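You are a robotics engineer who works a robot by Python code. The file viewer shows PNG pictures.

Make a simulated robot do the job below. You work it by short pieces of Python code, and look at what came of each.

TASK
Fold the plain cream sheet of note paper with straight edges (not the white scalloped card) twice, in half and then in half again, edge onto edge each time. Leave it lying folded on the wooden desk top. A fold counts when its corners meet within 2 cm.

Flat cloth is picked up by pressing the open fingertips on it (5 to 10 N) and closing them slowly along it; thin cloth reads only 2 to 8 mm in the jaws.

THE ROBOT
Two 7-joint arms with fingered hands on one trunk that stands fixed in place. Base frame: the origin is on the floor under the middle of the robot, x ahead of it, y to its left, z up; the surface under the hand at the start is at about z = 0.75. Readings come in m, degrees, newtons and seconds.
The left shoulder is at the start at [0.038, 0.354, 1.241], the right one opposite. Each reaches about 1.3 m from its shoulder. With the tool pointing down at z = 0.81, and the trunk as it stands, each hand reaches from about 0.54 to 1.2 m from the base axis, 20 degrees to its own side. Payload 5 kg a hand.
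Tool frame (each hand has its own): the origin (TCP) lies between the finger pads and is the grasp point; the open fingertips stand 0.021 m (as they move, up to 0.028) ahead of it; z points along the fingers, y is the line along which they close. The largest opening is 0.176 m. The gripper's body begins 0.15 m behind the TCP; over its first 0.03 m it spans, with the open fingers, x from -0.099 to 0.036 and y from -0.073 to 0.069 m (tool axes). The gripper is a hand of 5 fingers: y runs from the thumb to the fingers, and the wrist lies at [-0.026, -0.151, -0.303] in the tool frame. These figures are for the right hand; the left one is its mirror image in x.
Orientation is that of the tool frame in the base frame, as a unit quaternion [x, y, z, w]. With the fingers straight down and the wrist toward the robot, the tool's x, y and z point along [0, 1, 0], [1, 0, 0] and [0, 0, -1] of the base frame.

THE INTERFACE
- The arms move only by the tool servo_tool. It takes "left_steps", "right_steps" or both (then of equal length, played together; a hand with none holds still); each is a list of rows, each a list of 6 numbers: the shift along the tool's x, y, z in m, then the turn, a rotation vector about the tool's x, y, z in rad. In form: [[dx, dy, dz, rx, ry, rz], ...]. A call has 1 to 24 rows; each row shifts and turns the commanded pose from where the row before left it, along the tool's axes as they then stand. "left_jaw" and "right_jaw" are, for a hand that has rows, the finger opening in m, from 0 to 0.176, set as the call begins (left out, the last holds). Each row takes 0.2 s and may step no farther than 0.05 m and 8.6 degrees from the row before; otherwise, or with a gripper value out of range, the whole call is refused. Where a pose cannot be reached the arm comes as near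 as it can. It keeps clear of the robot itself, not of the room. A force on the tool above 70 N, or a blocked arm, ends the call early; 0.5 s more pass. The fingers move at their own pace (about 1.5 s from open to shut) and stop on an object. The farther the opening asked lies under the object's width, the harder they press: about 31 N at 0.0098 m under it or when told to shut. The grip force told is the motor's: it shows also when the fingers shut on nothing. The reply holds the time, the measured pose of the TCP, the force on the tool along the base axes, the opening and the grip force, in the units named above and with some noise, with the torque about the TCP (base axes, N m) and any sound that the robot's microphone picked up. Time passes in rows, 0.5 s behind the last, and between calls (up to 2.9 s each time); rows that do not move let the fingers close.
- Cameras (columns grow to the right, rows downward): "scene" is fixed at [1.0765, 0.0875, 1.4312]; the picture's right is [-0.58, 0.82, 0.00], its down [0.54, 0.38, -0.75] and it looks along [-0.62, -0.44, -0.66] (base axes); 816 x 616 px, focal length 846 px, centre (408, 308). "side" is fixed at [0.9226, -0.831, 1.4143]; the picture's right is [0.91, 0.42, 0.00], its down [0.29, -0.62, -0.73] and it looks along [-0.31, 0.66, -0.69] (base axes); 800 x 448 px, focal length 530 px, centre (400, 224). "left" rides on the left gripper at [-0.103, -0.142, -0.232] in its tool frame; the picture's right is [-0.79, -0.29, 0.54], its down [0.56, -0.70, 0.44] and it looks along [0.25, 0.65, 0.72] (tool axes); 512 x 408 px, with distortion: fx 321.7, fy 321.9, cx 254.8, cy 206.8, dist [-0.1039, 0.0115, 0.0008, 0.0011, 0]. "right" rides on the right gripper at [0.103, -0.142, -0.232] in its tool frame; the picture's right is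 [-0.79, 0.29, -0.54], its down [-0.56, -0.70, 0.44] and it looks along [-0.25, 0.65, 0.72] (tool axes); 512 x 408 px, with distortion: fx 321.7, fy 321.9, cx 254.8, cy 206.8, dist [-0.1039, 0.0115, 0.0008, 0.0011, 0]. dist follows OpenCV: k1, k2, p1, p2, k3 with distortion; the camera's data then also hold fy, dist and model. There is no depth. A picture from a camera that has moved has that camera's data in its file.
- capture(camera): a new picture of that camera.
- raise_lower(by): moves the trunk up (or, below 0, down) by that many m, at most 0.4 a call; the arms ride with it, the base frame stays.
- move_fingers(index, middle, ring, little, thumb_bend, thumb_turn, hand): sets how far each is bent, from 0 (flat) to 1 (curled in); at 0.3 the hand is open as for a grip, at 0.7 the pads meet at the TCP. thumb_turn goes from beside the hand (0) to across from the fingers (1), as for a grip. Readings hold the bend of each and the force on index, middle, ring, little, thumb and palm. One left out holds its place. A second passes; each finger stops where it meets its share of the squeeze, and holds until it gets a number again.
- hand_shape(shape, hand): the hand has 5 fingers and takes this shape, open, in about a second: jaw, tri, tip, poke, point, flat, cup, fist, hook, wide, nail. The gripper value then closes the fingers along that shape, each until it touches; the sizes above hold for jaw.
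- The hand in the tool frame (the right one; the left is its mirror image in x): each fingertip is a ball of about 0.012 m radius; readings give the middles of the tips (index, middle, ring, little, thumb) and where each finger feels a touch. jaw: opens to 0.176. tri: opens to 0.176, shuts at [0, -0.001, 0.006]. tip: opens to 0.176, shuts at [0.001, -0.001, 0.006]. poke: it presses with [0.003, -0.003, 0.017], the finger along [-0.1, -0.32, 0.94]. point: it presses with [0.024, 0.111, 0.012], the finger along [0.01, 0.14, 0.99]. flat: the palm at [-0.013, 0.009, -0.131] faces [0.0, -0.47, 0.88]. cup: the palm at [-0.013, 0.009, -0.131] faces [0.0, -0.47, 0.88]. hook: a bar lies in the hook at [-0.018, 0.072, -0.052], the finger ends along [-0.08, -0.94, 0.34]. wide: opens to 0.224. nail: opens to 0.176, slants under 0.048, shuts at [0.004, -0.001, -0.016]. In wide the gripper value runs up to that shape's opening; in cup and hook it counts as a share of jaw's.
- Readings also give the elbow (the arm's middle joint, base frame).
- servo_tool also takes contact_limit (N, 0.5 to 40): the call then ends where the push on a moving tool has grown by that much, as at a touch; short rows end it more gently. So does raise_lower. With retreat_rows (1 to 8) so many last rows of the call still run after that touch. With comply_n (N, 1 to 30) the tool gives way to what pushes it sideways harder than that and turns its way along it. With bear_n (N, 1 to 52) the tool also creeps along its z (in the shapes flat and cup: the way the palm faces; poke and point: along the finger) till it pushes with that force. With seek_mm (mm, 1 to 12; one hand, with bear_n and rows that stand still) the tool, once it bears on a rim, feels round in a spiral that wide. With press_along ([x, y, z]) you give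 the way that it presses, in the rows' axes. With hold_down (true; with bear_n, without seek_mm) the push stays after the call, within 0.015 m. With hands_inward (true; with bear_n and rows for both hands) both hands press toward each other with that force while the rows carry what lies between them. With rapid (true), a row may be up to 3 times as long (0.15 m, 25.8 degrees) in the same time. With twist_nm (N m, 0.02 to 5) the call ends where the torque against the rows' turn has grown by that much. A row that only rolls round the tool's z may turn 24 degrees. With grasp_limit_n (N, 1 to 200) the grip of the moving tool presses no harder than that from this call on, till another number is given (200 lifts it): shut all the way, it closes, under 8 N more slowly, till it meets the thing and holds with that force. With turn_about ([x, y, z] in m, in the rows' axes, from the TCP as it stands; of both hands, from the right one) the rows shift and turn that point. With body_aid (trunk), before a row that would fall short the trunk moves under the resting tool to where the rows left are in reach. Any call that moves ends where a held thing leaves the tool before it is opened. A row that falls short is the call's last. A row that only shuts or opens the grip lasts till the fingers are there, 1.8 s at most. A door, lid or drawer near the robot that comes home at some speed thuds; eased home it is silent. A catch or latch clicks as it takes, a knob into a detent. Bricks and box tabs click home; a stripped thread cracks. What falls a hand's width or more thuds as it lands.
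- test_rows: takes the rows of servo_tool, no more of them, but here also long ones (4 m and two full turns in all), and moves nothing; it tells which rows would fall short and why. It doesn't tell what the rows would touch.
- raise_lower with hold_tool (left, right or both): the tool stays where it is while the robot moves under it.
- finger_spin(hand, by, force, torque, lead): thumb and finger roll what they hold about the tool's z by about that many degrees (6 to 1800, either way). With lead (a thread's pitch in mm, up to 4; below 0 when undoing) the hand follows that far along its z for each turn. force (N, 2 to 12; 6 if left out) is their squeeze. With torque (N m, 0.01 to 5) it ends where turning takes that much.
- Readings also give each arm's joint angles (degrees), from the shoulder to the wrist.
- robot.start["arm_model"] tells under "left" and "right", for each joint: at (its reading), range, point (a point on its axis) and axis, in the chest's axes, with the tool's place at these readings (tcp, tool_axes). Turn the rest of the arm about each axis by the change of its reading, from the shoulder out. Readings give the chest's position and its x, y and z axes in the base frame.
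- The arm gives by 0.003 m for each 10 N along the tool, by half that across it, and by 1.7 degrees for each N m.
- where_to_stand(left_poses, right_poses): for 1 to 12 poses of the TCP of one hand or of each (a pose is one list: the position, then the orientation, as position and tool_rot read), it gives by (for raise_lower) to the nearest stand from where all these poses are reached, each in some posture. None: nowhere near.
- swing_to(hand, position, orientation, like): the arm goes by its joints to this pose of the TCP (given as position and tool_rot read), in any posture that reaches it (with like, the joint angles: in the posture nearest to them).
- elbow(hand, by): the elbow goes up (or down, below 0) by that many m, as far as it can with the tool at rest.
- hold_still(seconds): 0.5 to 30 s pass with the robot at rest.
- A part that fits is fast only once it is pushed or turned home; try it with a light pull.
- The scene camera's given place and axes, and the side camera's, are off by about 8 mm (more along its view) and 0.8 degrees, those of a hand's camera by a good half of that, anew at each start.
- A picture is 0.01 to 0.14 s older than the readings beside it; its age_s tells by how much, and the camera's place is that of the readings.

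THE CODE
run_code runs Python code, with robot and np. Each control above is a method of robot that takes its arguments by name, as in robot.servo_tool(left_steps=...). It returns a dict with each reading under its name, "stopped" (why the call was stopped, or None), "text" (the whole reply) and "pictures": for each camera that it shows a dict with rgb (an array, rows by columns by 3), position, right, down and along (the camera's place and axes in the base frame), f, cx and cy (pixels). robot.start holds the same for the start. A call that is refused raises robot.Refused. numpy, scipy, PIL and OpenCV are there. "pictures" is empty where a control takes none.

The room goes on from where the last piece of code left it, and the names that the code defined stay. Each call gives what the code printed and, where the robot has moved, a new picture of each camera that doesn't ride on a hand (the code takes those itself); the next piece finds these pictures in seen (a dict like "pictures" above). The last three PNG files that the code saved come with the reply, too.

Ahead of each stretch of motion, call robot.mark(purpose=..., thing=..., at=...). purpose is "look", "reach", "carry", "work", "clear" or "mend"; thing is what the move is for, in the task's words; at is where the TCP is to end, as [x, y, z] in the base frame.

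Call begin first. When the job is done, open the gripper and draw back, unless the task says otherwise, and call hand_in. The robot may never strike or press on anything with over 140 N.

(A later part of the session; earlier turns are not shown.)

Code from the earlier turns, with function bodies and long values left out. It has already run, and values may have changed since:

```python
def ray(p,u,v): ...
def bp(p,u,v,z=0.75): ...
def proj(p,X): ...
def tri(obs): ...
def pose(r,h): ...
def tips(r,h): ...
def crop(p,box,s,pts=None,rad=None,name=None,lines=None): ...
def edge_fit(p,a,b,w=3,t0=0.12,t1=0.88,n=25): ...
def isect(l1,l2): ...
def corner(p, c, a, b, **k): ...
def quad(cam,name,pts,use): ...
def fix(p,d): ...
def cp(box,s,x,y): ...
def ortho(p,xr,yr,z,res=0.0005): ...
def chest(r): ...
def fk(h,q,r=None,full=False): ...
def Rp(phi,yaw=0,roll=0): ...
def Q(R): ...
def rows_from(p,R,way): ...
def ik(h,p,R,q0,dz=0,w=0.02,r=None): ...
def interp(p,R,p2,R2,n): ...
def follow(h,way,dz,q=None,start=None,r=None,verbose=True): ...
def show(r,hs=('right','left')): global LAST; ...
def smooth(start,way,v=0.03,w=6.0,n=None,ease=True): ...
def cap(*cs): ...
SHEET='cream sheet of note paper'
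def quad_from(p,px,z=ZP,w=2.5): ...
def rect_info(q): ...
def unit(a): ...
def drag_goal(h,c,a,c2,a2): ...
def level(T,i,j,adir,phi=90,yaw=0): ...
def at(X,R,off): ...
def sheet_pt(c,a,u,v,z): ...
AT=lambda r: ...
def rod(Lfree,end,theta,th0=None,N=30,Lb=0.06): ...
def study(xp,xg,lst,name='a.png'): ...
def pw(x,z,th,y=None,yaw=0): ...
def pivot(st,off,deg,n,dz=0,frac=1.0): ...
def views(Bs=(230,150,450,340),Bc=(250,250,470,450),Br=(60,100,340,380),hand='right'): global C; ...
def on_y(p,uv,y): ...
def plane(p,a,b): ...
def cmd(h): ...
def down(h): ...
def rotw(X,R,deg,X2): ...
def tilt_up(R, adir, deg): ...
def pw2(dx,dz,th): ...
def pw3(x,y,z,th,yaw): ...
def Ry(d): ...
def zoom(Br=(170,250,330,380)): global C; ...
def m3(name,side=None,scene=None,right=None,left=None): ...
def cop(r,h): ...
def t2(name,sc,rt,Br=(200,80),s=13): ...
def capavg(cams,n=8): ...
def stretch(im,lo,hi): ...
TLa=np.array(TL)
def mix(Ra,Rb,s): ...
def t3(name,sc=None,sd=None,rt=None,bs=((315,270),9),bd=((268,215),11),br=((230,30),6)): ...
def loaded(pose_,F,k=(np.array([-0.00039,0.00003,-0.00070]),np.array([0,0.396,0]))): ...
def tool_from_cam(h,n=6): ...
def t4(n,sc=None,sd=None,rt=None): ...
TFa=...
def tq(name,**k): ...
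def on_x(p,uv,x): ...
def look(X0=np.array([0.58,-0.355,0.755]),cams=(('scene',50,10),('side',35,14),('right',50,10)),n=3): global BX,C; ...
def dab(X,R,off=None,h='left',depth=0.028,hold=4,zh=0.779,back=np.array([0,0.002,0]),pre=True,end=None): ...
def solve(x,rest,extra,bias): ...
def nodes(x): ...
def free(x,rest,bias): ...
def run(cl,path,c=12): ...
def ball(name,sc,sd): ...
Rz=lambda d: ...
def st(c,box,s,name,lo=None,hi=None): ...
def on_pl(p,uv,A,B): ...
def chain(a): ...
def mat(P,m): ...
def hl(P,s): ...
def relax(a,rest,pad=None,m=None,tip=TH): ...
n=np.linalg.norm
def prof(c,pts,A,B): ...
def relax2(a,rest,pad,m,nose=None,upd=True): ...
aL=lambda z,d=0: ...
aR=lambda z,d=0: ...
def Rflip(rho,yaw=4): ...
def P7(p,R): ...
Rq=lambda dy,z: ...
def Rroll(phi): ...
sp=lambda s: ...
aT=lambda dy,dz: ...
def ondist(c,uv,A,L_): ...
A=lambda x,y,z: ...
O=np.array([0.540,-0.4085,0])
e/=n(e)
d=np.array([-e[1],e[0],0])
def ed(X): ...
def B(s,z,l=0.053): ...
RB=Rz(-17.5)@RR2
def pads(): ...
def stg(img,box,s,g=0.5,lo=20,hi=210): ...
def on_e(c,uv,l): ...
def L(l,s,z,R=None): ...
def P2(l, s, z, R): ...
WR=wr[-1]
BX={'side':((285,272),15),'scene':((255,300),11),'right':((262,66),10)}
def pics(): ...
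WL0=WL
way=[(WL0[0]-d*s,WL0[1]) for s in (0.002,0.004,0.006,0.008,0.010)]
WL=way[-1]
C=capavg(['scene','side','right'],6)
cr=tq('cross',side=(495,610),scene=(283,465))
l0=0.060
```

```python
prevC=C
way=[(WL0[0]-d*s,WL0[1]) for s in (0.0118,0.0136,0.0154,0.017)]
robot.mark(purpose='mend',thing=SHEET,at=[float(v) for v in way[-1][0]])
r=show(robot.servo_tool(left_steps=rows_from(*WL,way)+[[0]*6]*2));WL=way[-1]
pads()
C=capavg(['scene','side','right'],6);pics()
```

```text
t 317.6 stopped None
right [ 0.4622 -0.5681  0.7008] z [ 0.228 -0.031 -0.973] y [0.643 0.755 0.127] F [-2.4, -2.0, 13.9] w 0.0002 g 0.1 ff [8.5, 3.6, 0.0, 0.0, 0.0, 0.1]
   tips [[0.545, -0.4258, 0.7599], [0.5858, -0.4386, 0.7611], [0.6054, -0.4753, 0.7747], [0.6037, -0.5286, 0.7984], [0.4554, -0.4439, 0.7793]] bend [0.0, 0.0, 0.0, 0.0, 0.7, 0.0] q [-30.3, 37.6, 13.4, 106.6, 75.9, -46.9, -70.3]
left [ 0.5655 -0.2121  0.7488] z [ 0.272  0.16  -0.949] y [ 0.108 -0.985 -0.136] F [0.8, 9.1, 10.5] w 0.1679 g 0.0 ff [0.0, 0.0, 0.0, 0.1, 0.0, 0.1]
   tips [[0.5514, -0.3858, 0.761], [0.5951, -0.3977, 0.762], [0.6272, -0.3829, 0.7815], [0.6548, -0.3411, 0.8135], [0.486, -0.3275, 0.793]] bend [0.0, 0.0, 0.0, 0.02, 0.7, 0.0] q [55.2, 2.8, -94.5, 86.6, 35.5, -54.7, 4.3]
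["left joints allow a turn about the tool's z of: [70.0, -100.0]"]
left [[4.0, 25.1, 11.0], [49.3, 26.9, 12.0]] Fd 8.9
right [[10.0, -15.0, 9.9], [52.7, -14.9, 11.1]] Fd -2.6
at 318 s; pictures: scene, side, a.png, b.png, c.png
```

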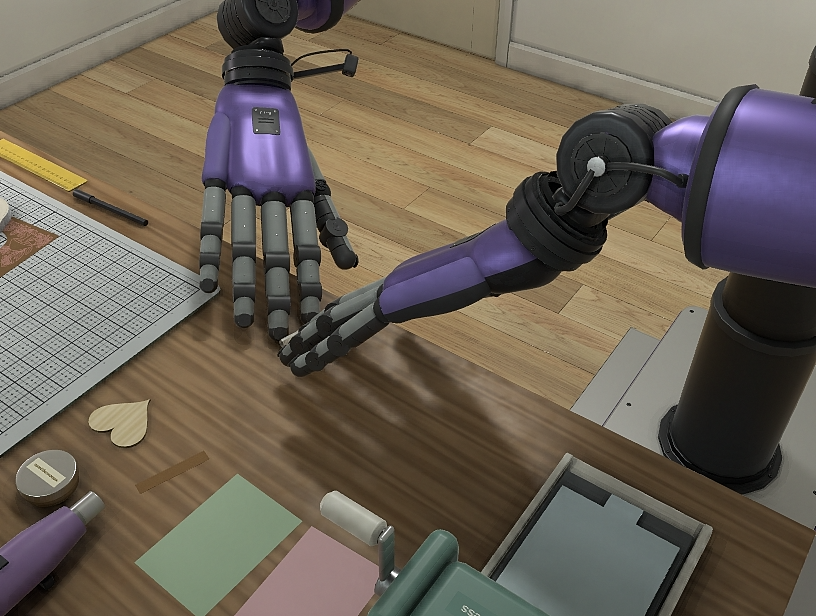

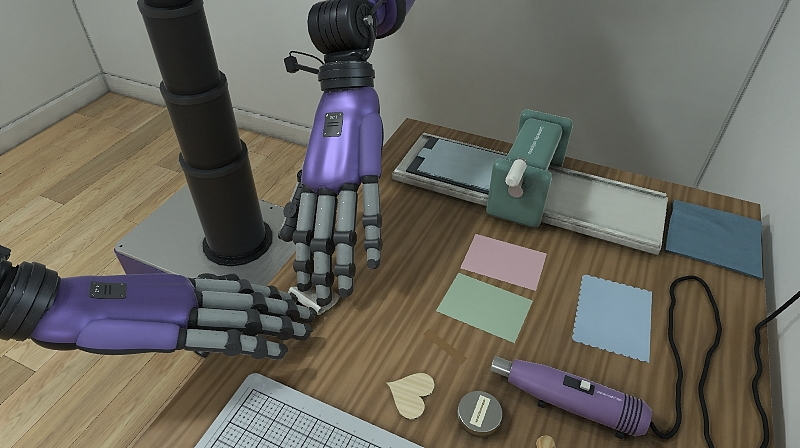

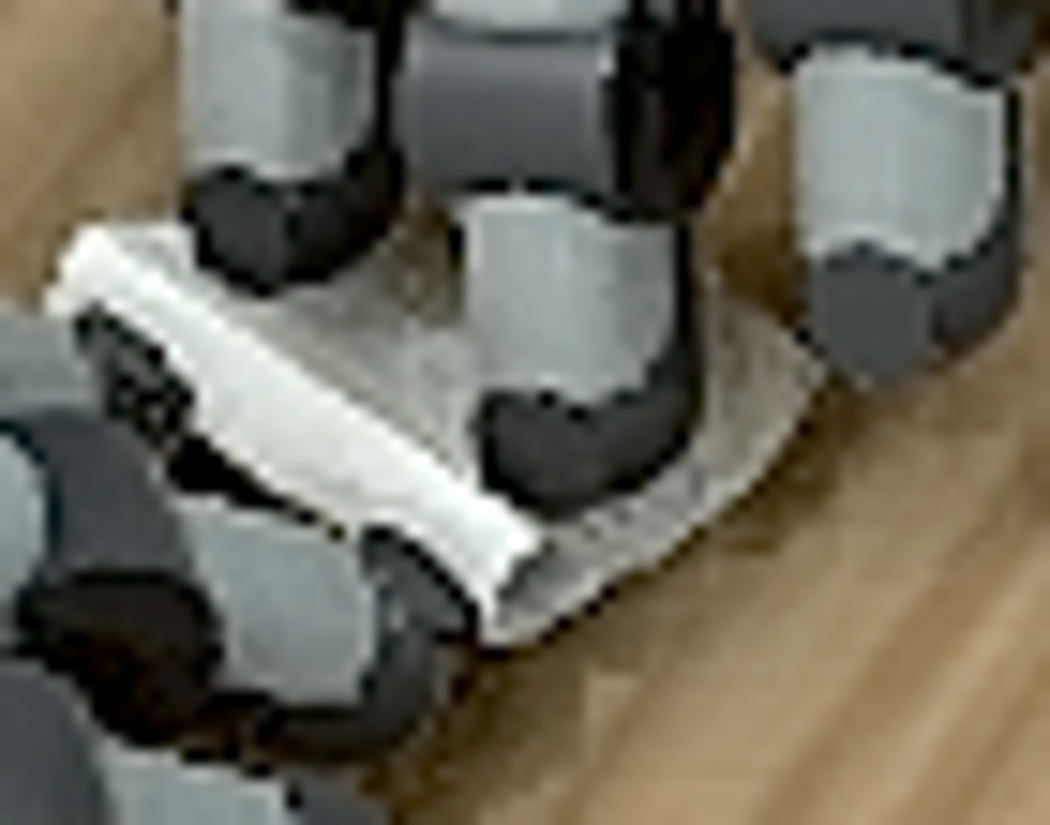

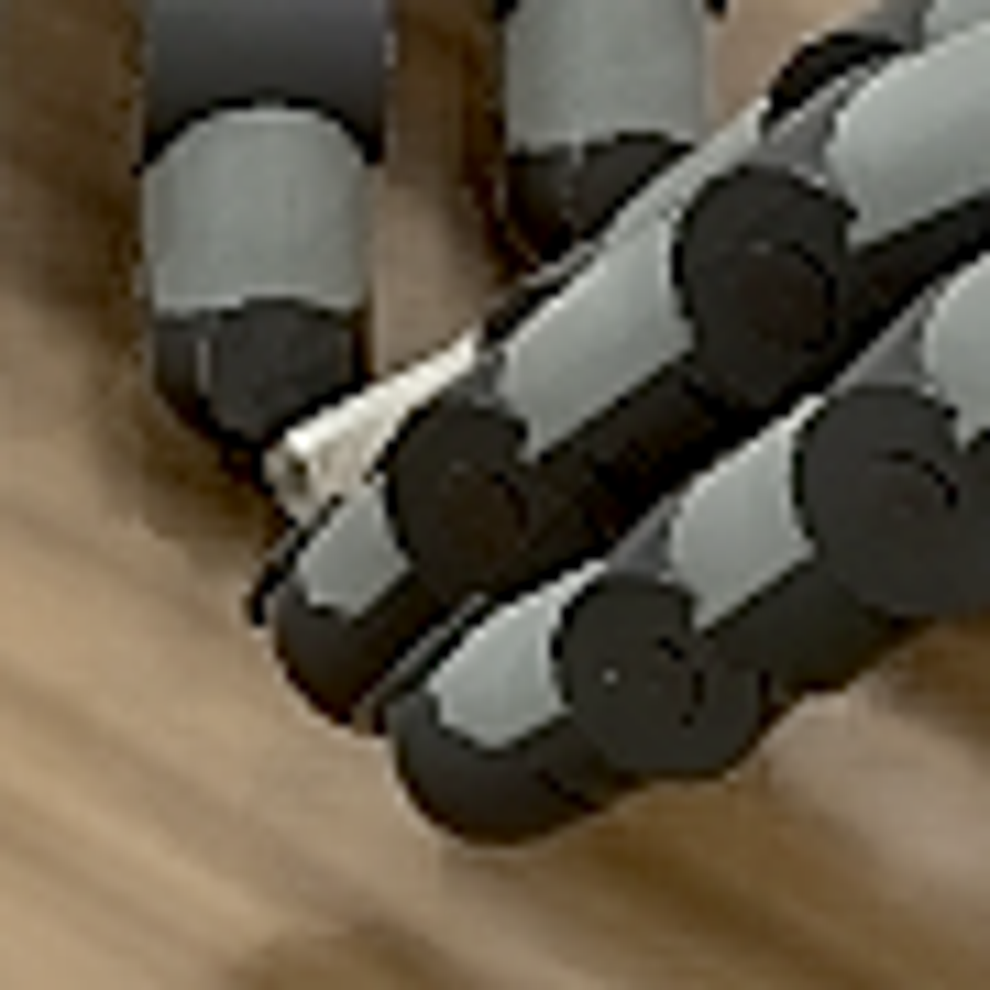

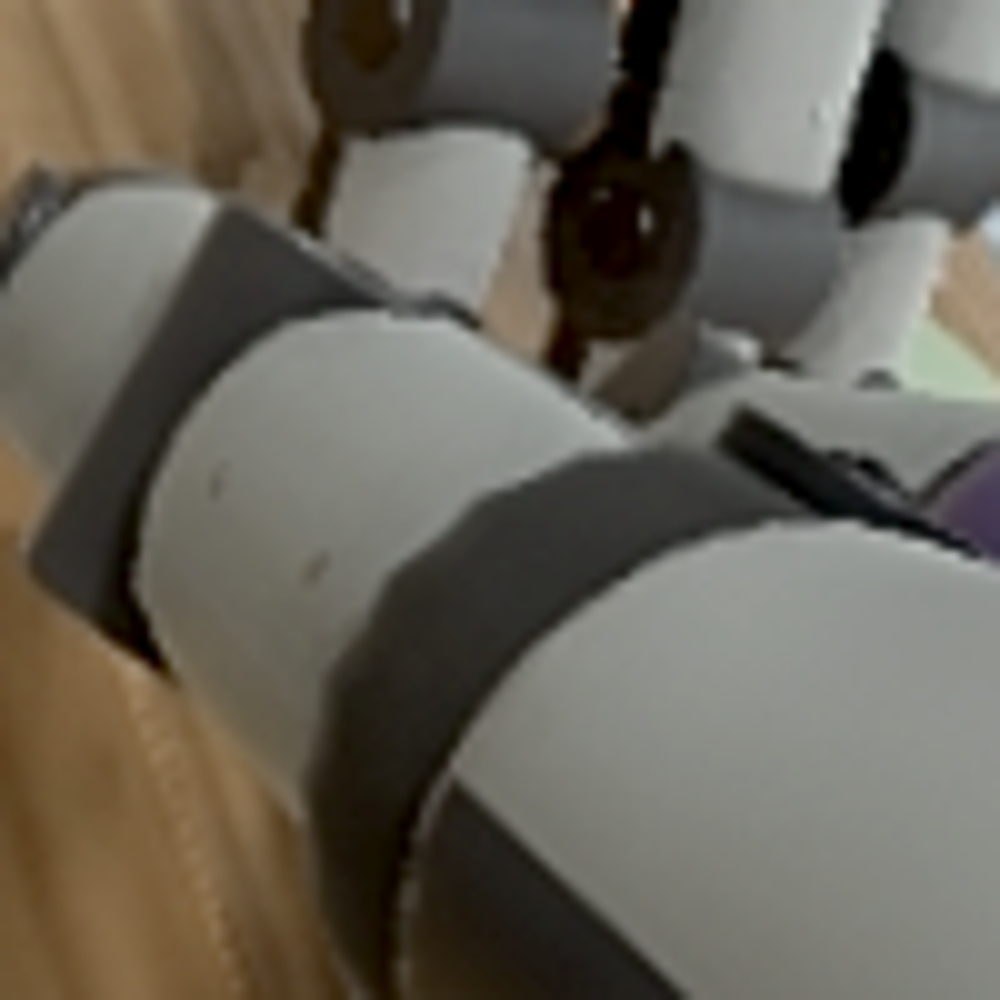

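```python
pk=tq('peak',side=(535,545),scene=(290,438));print(ed(pk))
pk=tq('nose',side=(485,625),scene=(265,465));print(ed(pk))
l0=0.060
print('top',[ed(on_e(C['side'],cp(*BX['side'],*uv),l0)).tolist() for uv in [(485,630),(497,585),(520,555),(543,543),(548,570),(600,560),(680,490),(825,372)]])
print('bottom',[ed(on_e(C['side'],cp(*BX['side'],*uv),l0)).tolist() for uv in [(490,645),(530,635),(600,585),(700,510),(760,460)]])
print('open side',[ed(on_e(C['side'],cp(*BX['side'],*uv),l0-0.067)).tolist() for uv in [(45,305),(60,262),(85,228),(140,228),(190,228)]])
print('eL',[ed(bp(C['side'],*cp(*BX['side'],825,372),z)).tolist() for z in (0.752,0.755,0.758)])
stg(C['side']['rgb'],(285,280,345,320),17,1.0,60,210).save('a.png')
```

```text
peak [ 0.6022 -0.421   0.7674] [0.0002 0.0002]
[63.1  6.9 17.4]
nose [ 0.5997 -0.427   0.7591] [0.0007 0.0007]
[62.5  0.3  9.1]
top [[60.0, 1.3, 5.9], [60.0, 3.7, 11.0], [60.0, 7.1, 12.8], [60.0, 10.1, 11.9], [60.0, 10.1, 7.3], [60.0, 16.6, 2.7], [60.0, 27.9, 3.6], [60.0, 48.6, 4.0]]
bottom [[60.0, 1.6, 3.1], [60.0, 6.6, -0.1], [60.0, 16.1, -1.0], [60.0, 30.1, -1.8], [60.0, 38.6, -1.5]]
open side [[-7.0, -1.5, 5.6], [-7.0, 1.4, 10.1], [-7.0, 5.2, 12.3], [-7.0, 11.7, 6.6], [-7.0, 17.6, 1.3]]
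eL [[58.7, 49.6, 2.0], [60.6, 48.1, 5.0], [62.6, 46.6, 8.0]]
at 318 s; pictures: a.png
```

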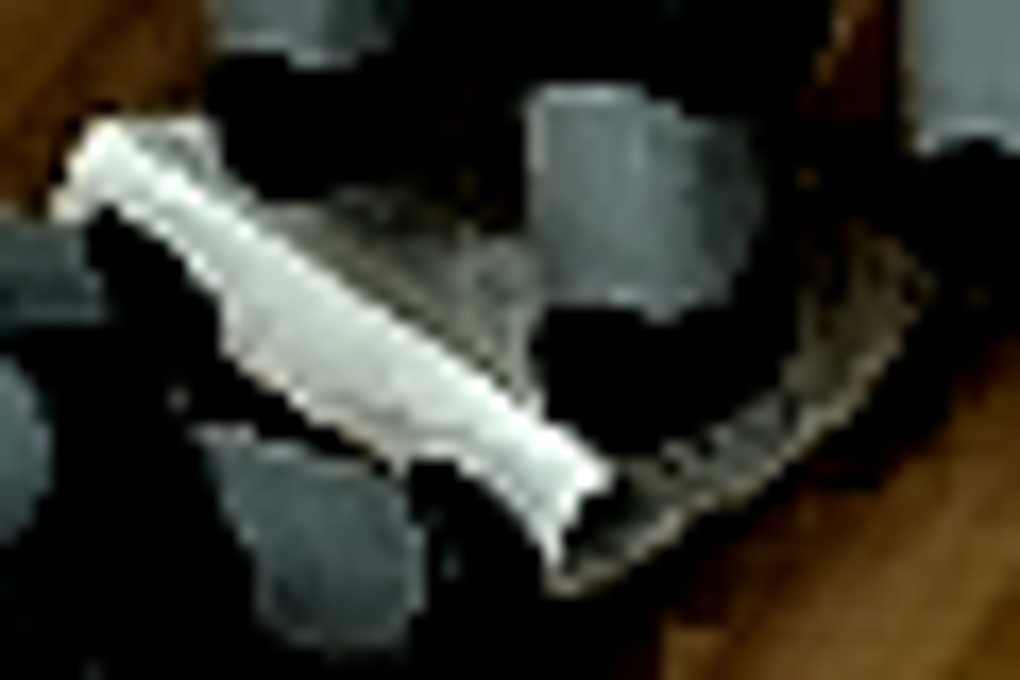

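```python
Rc=WL[1]
print(ed(WL[0]+WL[1]@TLa[0]))
way=[L(3.3,26.6,2,Rc),L(3.5,27.4,7,Rc),L(3.7,28.2,12,Rc),L(3.8,29,17,Rc),L(4,30,24,Rc),L(4,32,33,Rc),L(4,36,45,Rc),L(4,43,58,Rc),L(4,52,70,Rc),L(4,60,78,Rc)]
rows=rows_from(*WL,way)+[[0]*6]
robot.mark(purpose='mend',thing=SHEET,at=[float(v) for v in way[-1][0]])
r=show(robot.servo_tool(left_steps=rows));WL=way[-1]
pads()
C=capavg(['scene','side','left','right'],10)
BX={'scene':((272,308),12),'side':((282,262),15),'right':((255,55),10)}
def pics2():
    stg(C['scene']['rgb'],(272,308,362,383),12,0.7,15,200).save('a.png')
    stg(C['side']['rgb'],(282,262,352,322),15,0.7,15,210).save('b.png')
    stg(C['right']['rgb'],(255,55,355,155),10,0.7,15,200).save('c.png')
pics2()
```

```text
[ 3.3 25.8 -3. ]
t 320.4 stopped None
right [ 0.4626 -0.5676  0.7012] z [ 0.228 -0.026 -0.973] y [0.64  0.758 0.13 ] F [-1.5, 0.7, 14.5] w 0.0002 g 0.1 ff [13.0, 1.4, 0.0, 0.0, 0.0, 0.1]
   tips [[0.5461, -0.4261, 0.7598], [0.5856, -0.4378, 0.7619], [0.6054, -0.4744, 0.7753], [0.6039, -0.5278, 0.7989], [0.4553, -0.4438, 0.7802]] bend [0.0, 0.0, 0.0, 0.0, 0.7, 0.0] q [-30.2, 37.7, 13.4, 106.5, 76.4, -46.9, -70.7]
left [ 0.5758 -0.1786  0.8265] z [ 0.272  0.215 -0.938] y [ 0.102 -0.976 -0.194] F [-0.9, 0.9, -0.2] w 0.0002 g 0.0 ff [0.0, 0.0, 0.0, 0.1, 0.1, 0.0]
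   tips [[0.5612, -0.3537, 0.8274], [0.6038, -0.366, 0.828], [0.6365, -0.3513, 0.8489], [0.6644, -0.3117, 0.8833], [0.4957, -0.296, 0.8638]] bend [0.0, 0.0, 0.0, 0.02, 0.7, 0.0] q [61.3, 5.2, -92.8, 93.9, 41.4, -62.7, 4.1]
["left joints allow a turn about the tool's z of: [90.0, -110.0]"]
left [[3.7, 58.6, 77.4], [48.0, 59.8, 78.0]] Fd 0.6
right [[11.1, -15.0, 9.8], [52.3, -14.2, 11.9]] Fd 0.2
at 320 s; pictures: scene, side, a.png, b.png, c.png
```

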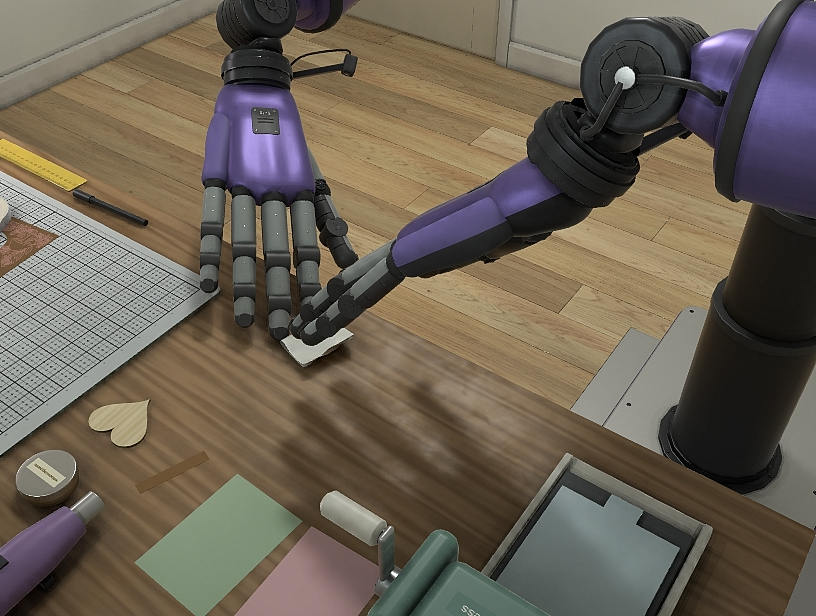

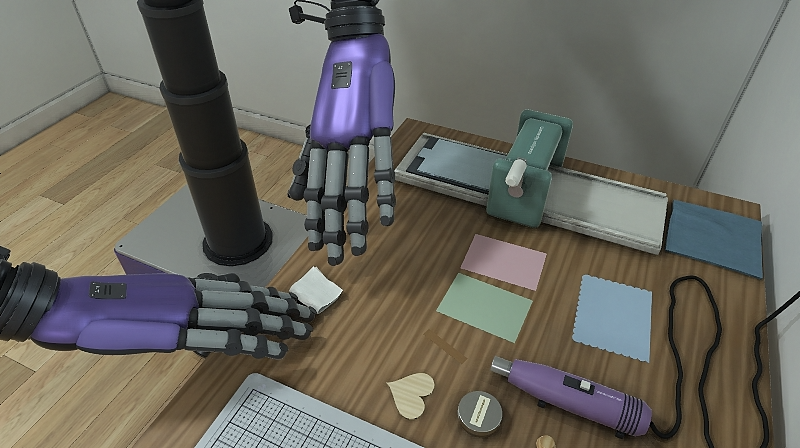

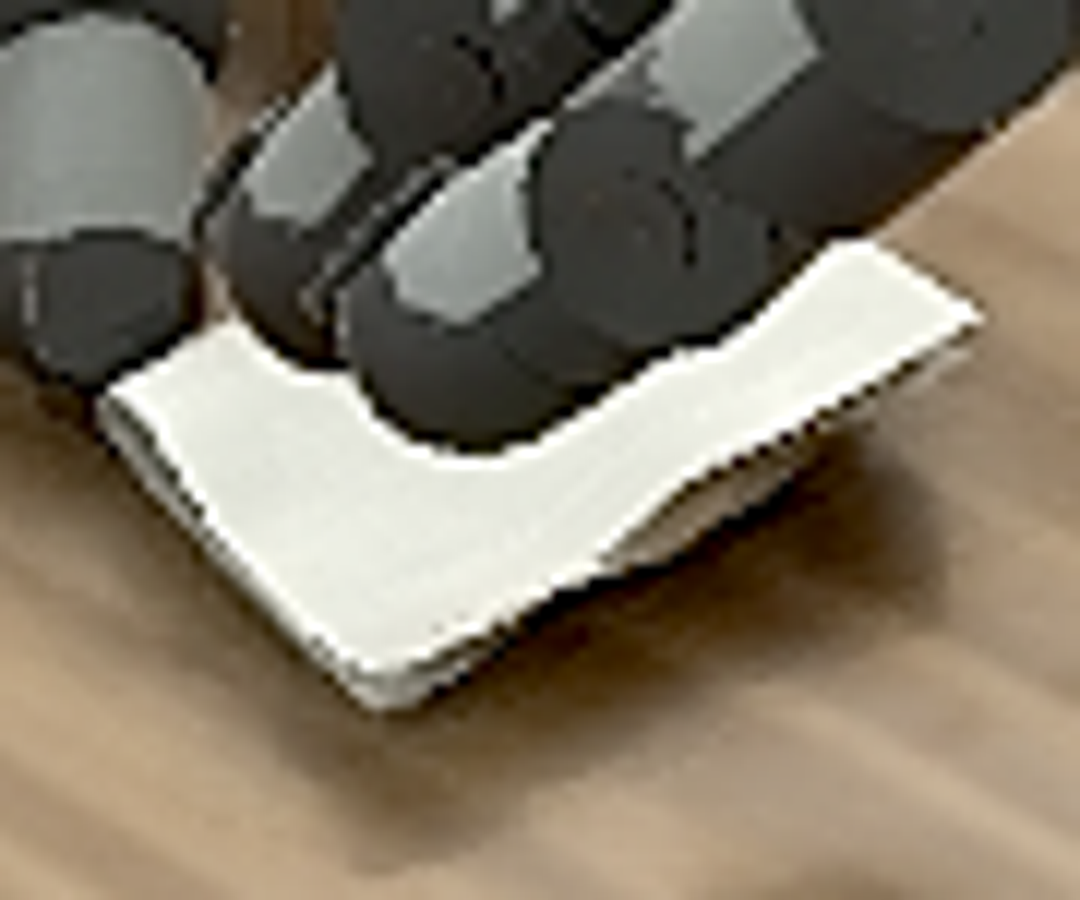

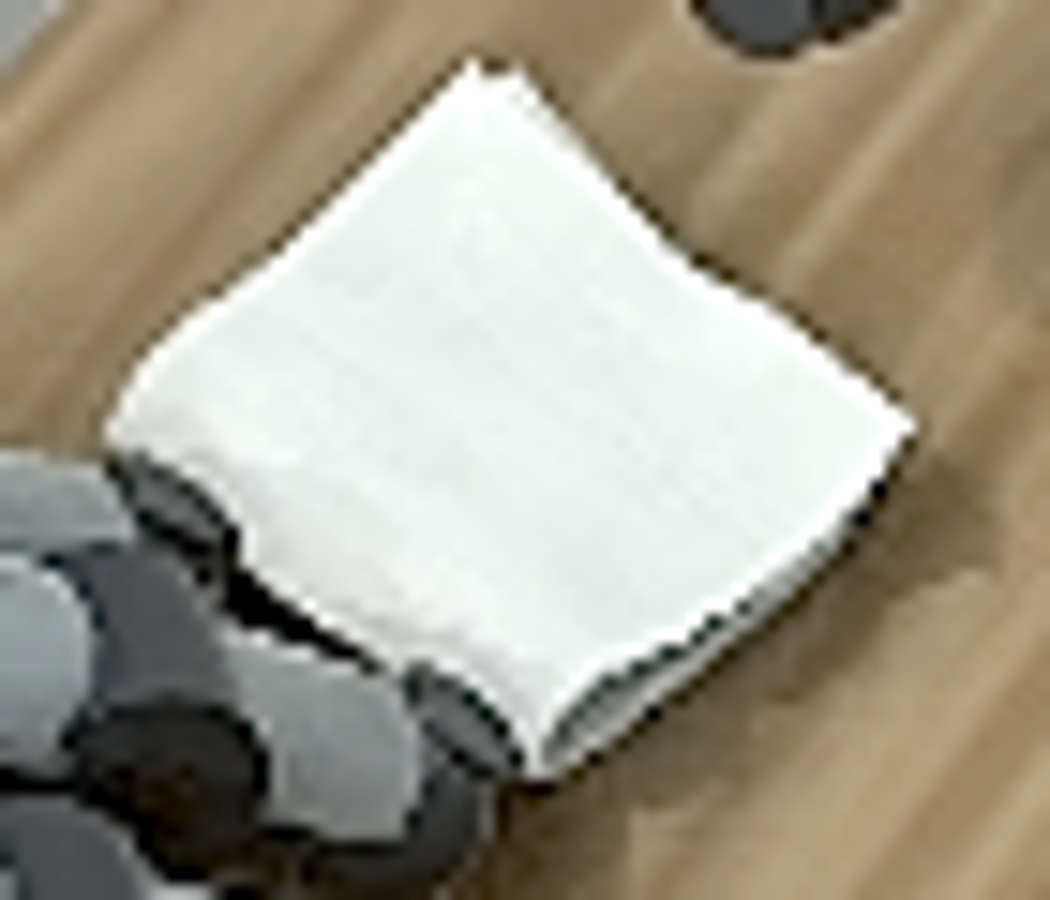

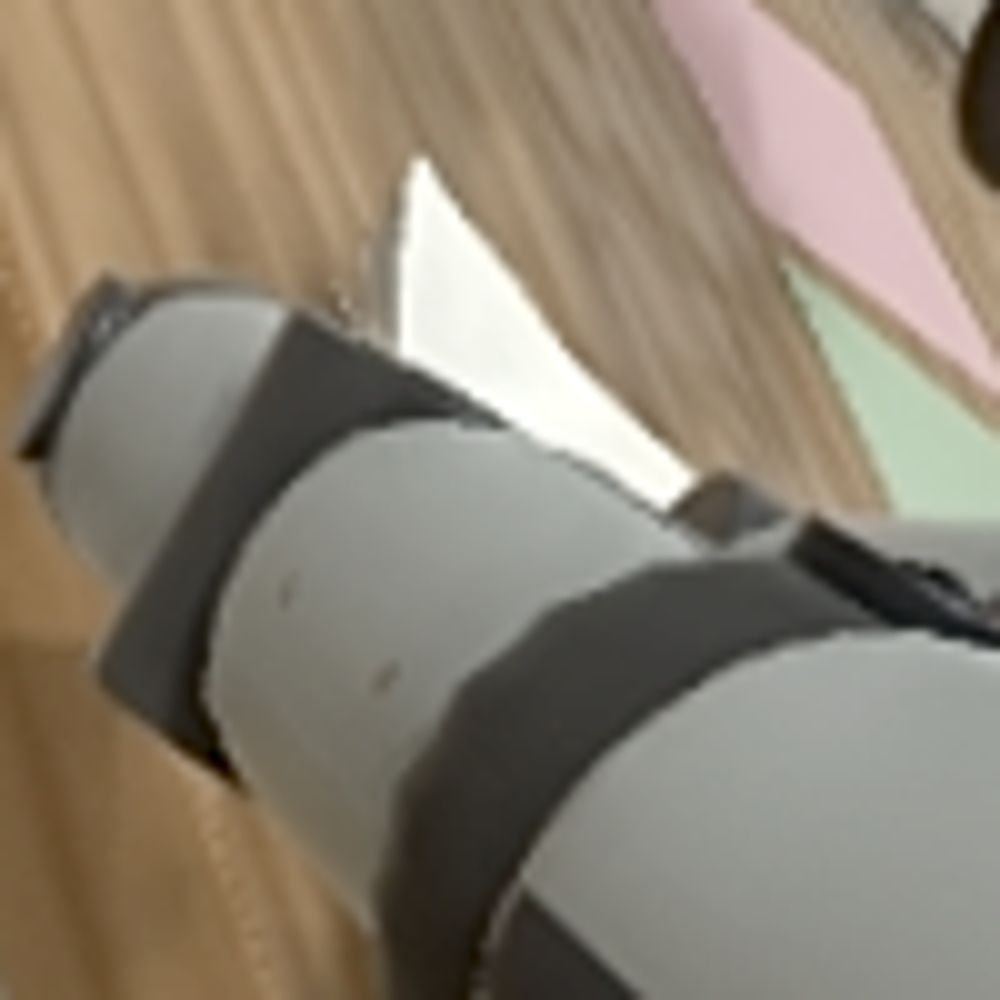

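```python
c1=tq('c1',scene=(988,318),side=(475,55),right=(420,150));print(ed(c1))
c1=tq('c1',scene=(988,318),side=(475,55));print(ed(c1))
c2=tq('c2',scene=(972,345),side=(518,63));print(ed(c2))
eL=tq('eL',scene=(375,675),side=(918,428));print(ed(eL))
eF=tq('eF',scene=(385,712),side=(845,540));print(ed(eF))
cr=tq('cross',scene=(100,405),side=(533,775));print(ed(cr))
print('eL-eF',n(eL-eF))
uv=proj(C['left'],np.array([0.555,-0.365,0.76]))[0];print(uv)
B0=(int(uv[0])-40,int(uv[1])-40);BX['left']=(B0,12)
stg(C['left']['rgb'],(*B0,B0[0]+80,B0[1]+80),12,0.7,15,200).save('a.png')
for nm,X in (('c1',c1),('c2',c2),('eL',eL),('eF',eF)):
    print(nm,((proj(C['left'],X)[0]+.5-np.array(B0))*12).round())
```

```text
c1 [ 0.5507 -0.3545  0.7735] [0.001  0.0004 0.001 ]
[-6.1 54.7 23.5]
c1 [ 0.551  -0.3551  0.7735] [0.0005 0.0005]
[-5.7 54.3 23.5]
c2 [ 0.5553 -0.3539  0.7735] [0. 0.]
[-1.9 56.7 23.5]
eL [ 0.6164 -0.3759  0.7668] [0.0002 0.0002]
[63.1 54.1 16.8]
eF [ 0.6097 -0.3822  0.7522] [0.0001 0.0001]
[58.5 46.1  2.2]
cross [ 0.599  -0.4264  0.7589] [0.0001 0.0001]
[61.6  0.7  8.9]
eL-eF 0.01728654529898191
[249.9145 130.5457]
c1 [467. 495.]
c2 [444. 532.]
eL [ 83. 785.]
eF [195. 736.]
at 320 s; pictures: a.png
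```

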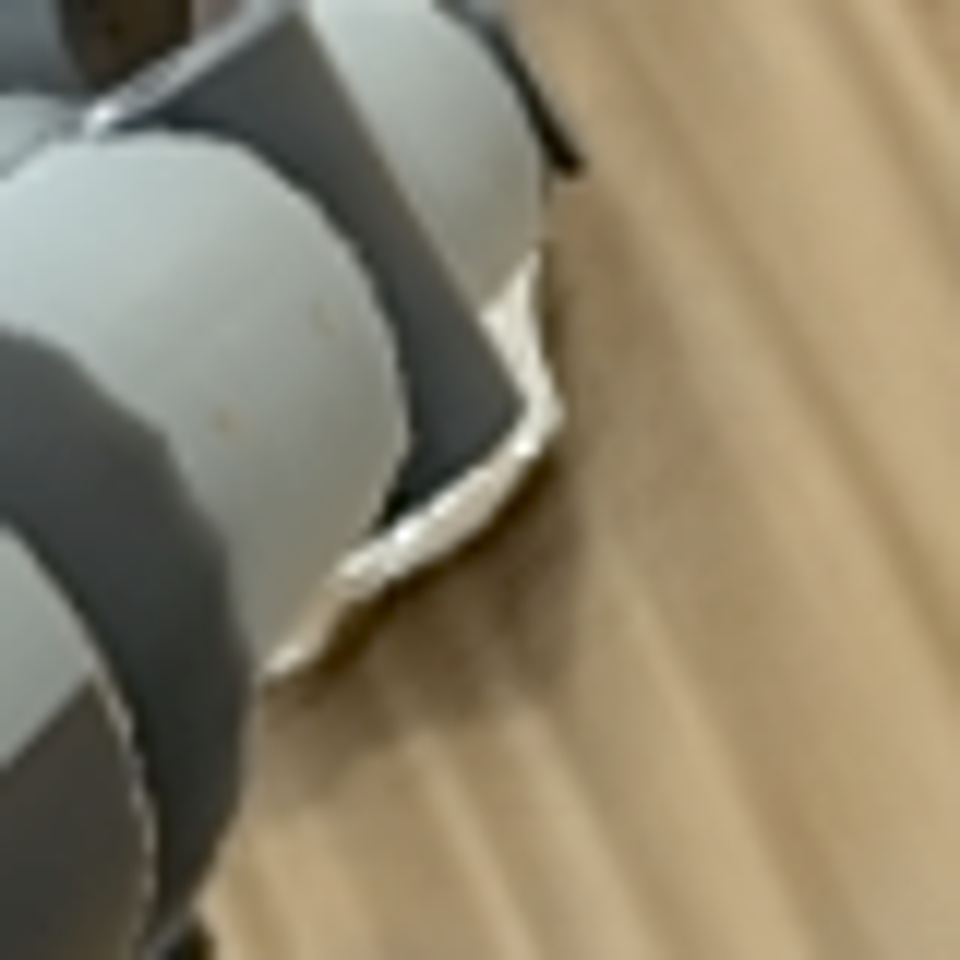

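```python
def on_line(c,uv,A_,B_):
    o,dr=ray(C[c],*cp(*BX[c],*uv));t_=(B_-A_).copy();t_[2]=0;t_/=n(t_);nn=np.array([-t_[1],t_[0],0])
    X=o+dr*((A_-o)@nn)/(dr@nn);return np.round([(X-A_)@t_*1000,(X[2]-0.75)*1000],1).tolist()
print('top side',[on_line('side',uv,cr,eL) for uv in [(533,775),(542,742),(565,708),(600,678),(645,658),(690,637),(730,612),(790,565),(840,522),(880,478),(918,428)]])
print('top scene',[on_line('scene',uv,cr,eL) for uv in [(100,405),(115,397),(140,420),(175,470),(215,530),(260,585),(320,640),(375,675)]])
print('bottom side',[on_line('side',uv,cr,eF) for uv in [(533,778),(560,772),(600,745),(680,685),(760,618),(845,540)]])
print('bottom scene',[on_line('scene',uv,cr,eF) for uv in [(98,415),(120,455),(180,520),(260,600),(330,668),(385,712)]])
no=O+(-0.0065)*e+0.0*d
print('open side',[on_line('side',uv,no,c1) for uv in [(103,435),(130,378),(180,328),(240,287),(290,245),(380,155),(475,55)]])
stg(C['side']['rgb'],(310,283,350,318),26,0.8,15,215).save('a.png')
stg(C['scene']['rgb'],(276,335,316,373),26,0.8,15,205).save('b.png')
stg(C['scene']['rgb'],(315,322,360,362),24,0.6,10,205).save('c.png')
```

```text
top side [[0.0, 8.8], [1.8, 12.6], [5.1, 15.0], [9.8, 15.5], [15.5, 13.5], [21.3, 11.6], [26.7, 10.8], [34.9, 11.1], [41.9, 11.8], [47.6, 13.9], [53.3, 17.1]]
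top scene [[0.1, 9.0], [3.8, 13.0], [8.8, 13.9], [15.2, 12.4], [22.5, 10.3], [30.9, 9.8], [42.4, 12.1], [53.1, 16.4]]
bottom side [[-0.0, 8.3], [3.5, 5.7], [9.1, 4.4], [20.7, 2.6], [32.6, 1.8], [45.6, 2.0]]
bottom scene [[-0.5, 7.2], [2.6, 4.2], [12.4, 2.7], [25.4, 1.8], [36.7, 1.4], [45.6, 2.4]]
open side [[0.3, 7.8], [4.9, 13.1], [11.9, 15.1], [20.0, 14.9], [27.0, 15.8], [40.0, 19.5], [54.0, 24.2]]
at 320 s; pictures: a.png, b.png, c.png
```

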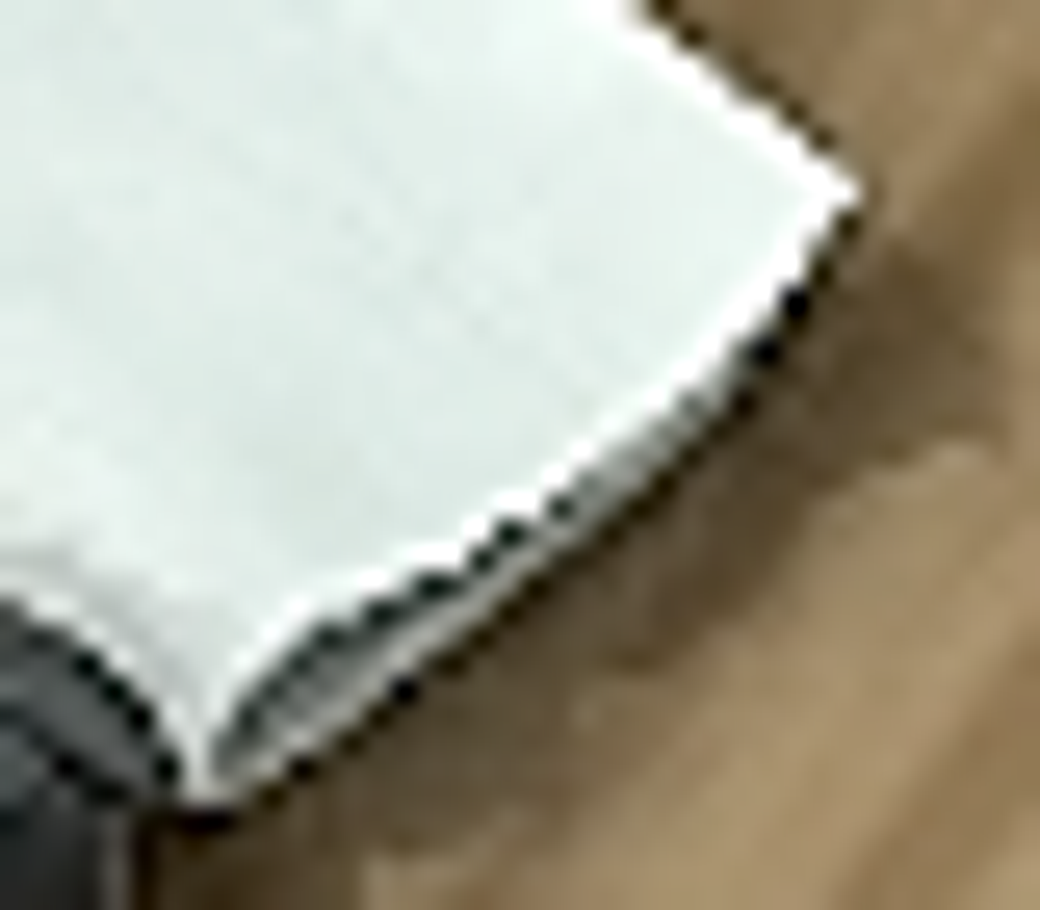

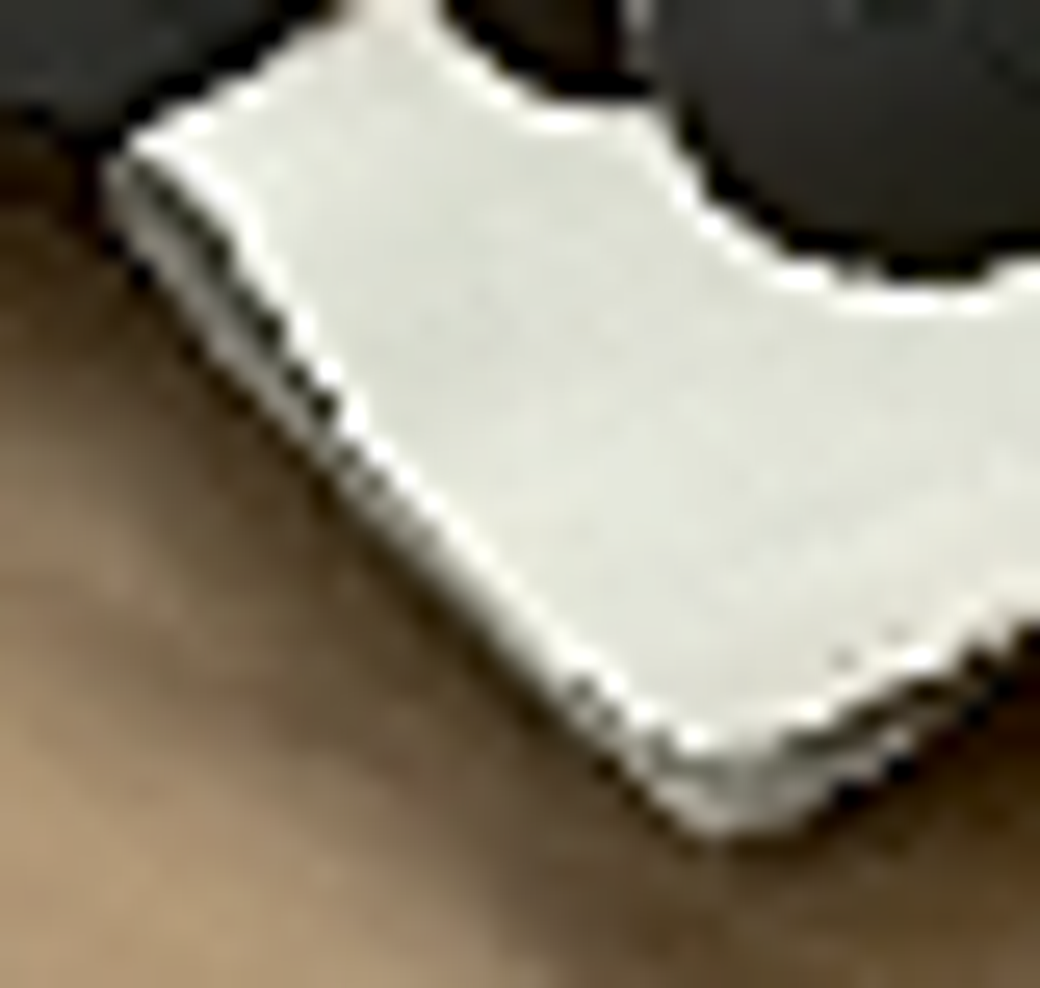

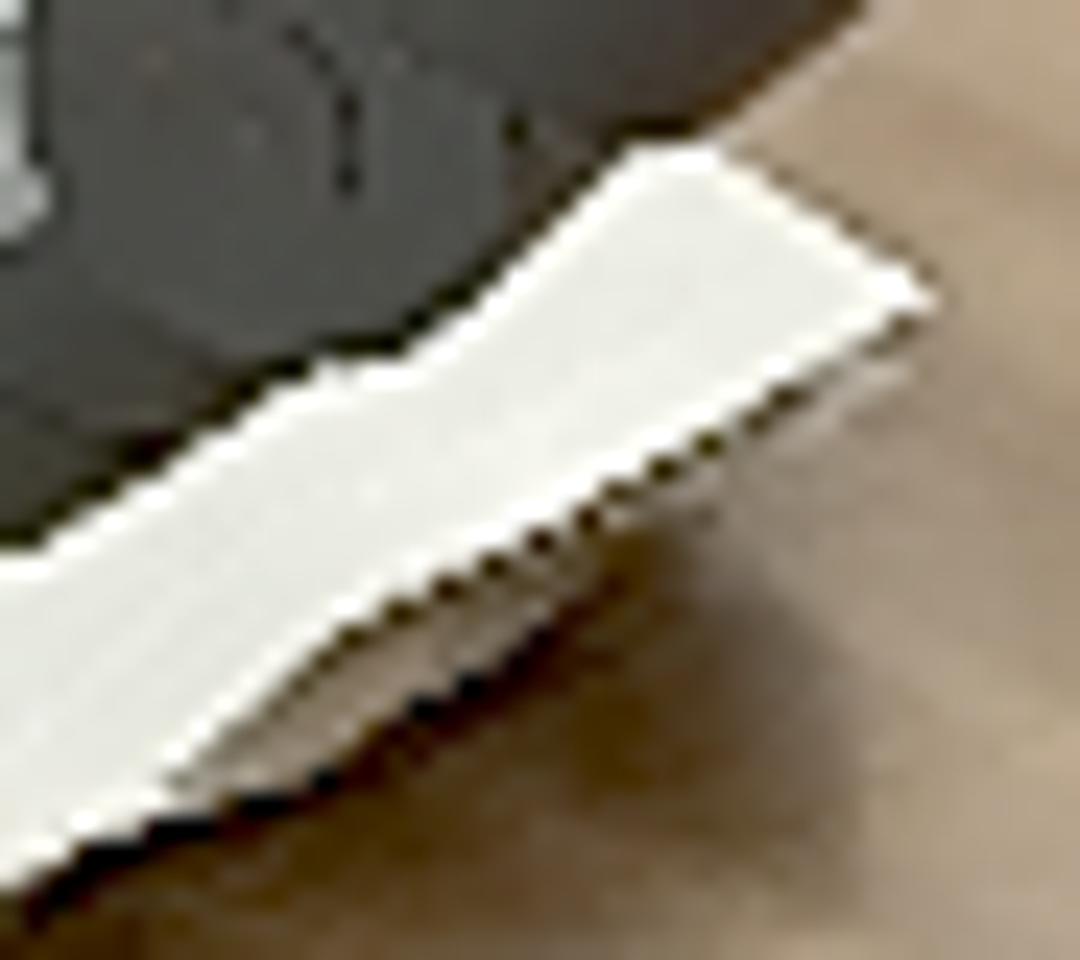

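```python
def Rm(s,z,l=54.5,R=None):
    X=O+l/1000*e+s/1000*d;X[2]=0.75+z/1000;return at(X,RB if R is None else R,TFa[1])
print(ed(WR[0]+WR[1]@TFa[0]),ed(WR[0]+WR[1]@TFa[1]))
way=[Rm(-13,-4,53),Rm(-14.5,4,53),Rm(-16,12,53),Rm(-17,21,53.3),Rm(-13,31,53.6),Rm(-3,37,54),Rm(9,38),Rm(18.5,35),Rm(21.5,28),Rm(21.8,22),Rm(22,16),Rm(22,10),Rm(22.3,3),Rm(22.6,-4),Rm(22.8,-10)]
rows=rows_from(*WR,way)+[[0]*6]*2
print(robot.test_rows(right_steps=rows)['text'])
robot.mark(purpose='mend',thing=SHEET,at=[float(v) for v in way[-1][0]])
r=show(robot.servo_tool(right_steps=rows));WR=way[-1]
pads()
C=capavg(['scene','side','left','right'],8)
def pics3():
    stg(C['scene']['rgb'],(272,308,362,383),12,0.7,15,200).save('a.png')
    stg(C['side']['rgb'],(282,262,352,322),15,0.7,15,210).save('b.png')
    uv=proj(C['left'],np.array([0.555,-0.365,0.76]))[0];B0=(int(uv[0])-40,int(uv[1])-40);BX['left']=(B0,12)
    stg(C['left']['rgb'],(*B0,B0[0]+80,B0[1]+80),12,0.7,15,200).save('c.png')
pics3()
```

```text
[  8.7 -11.7 -12. ] [ 53.  -11.7 -12. ]
every row is in reach
right fingertips at the last pose, as now bent (base frame): [[0.557, -0.391, 0.74], [0.598, -0.403, 0.74], [0.616, -0.438, 0.755], [0.617, -0.49, 0.782], [0.467, -0.407, 0.766]]
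t 324.3 stopped None
right [ 0.4748 -0.5349  0.7019] z [ 0.225 -0.039 -0.974] y [0.638 0.761 0.117] F [-0.4, 1.5, 13.9] w 0.1683 g 0.0 ff [0.1, 0.0, 0.0, 0.1, 0.0, 0.0]
   tips [[0.5584, -0.3905, 0.7613], [0.5995, -0.4031, 0.7613], [0.6176, -0.4402, 0.7743], [0.6163, -0.4934, 0.7986], [0.4674, -0.41, 0.7791]] bend [0.0, 0.0, 0.0, 0.0, 0.7, 0.0] q [-28.3, 36.7, 10.5, 108.9, 70.1, -46.9, -65.2]
left [ 0.5756 -0.1787  0.8262] z [ 0.272  0.215 -0.938] y [ 0.102 -0.976 -0.194] F [0.7, 0.5, 0.3] w 0.0002 g 0.1 ff [0.0, 0.1, 0.1, 0.0, 0.1, 0.1]
   tips [[0.561, -0.3538, 0.8271], [0.6036, -0.3661, 0.8277], [0.6363, -0.3514, 0.8486], [0.6642, -0.3118, 0.883], [0.4955, -0.2961, 0.8635]] bend [0.0, 0.0, 0.0, 0.02, 0.7, 0.0] q [61.3, 5.2, -92.8, 93.9, 41.4, -62.7, 4.1]
["right joints allow a turn about the tool's z of: [70.0, -230.0]"]
left [[3.5, 58.4, 77.1], [47.8, 59.6, 77.7]] Fd 0.7
right [[12.2, 22.7, 11.3], [55.1, 23.1, 11.3]] Fd 1.3
at 324 s; pictures: scene, side, a.png, b.png, c.png
```

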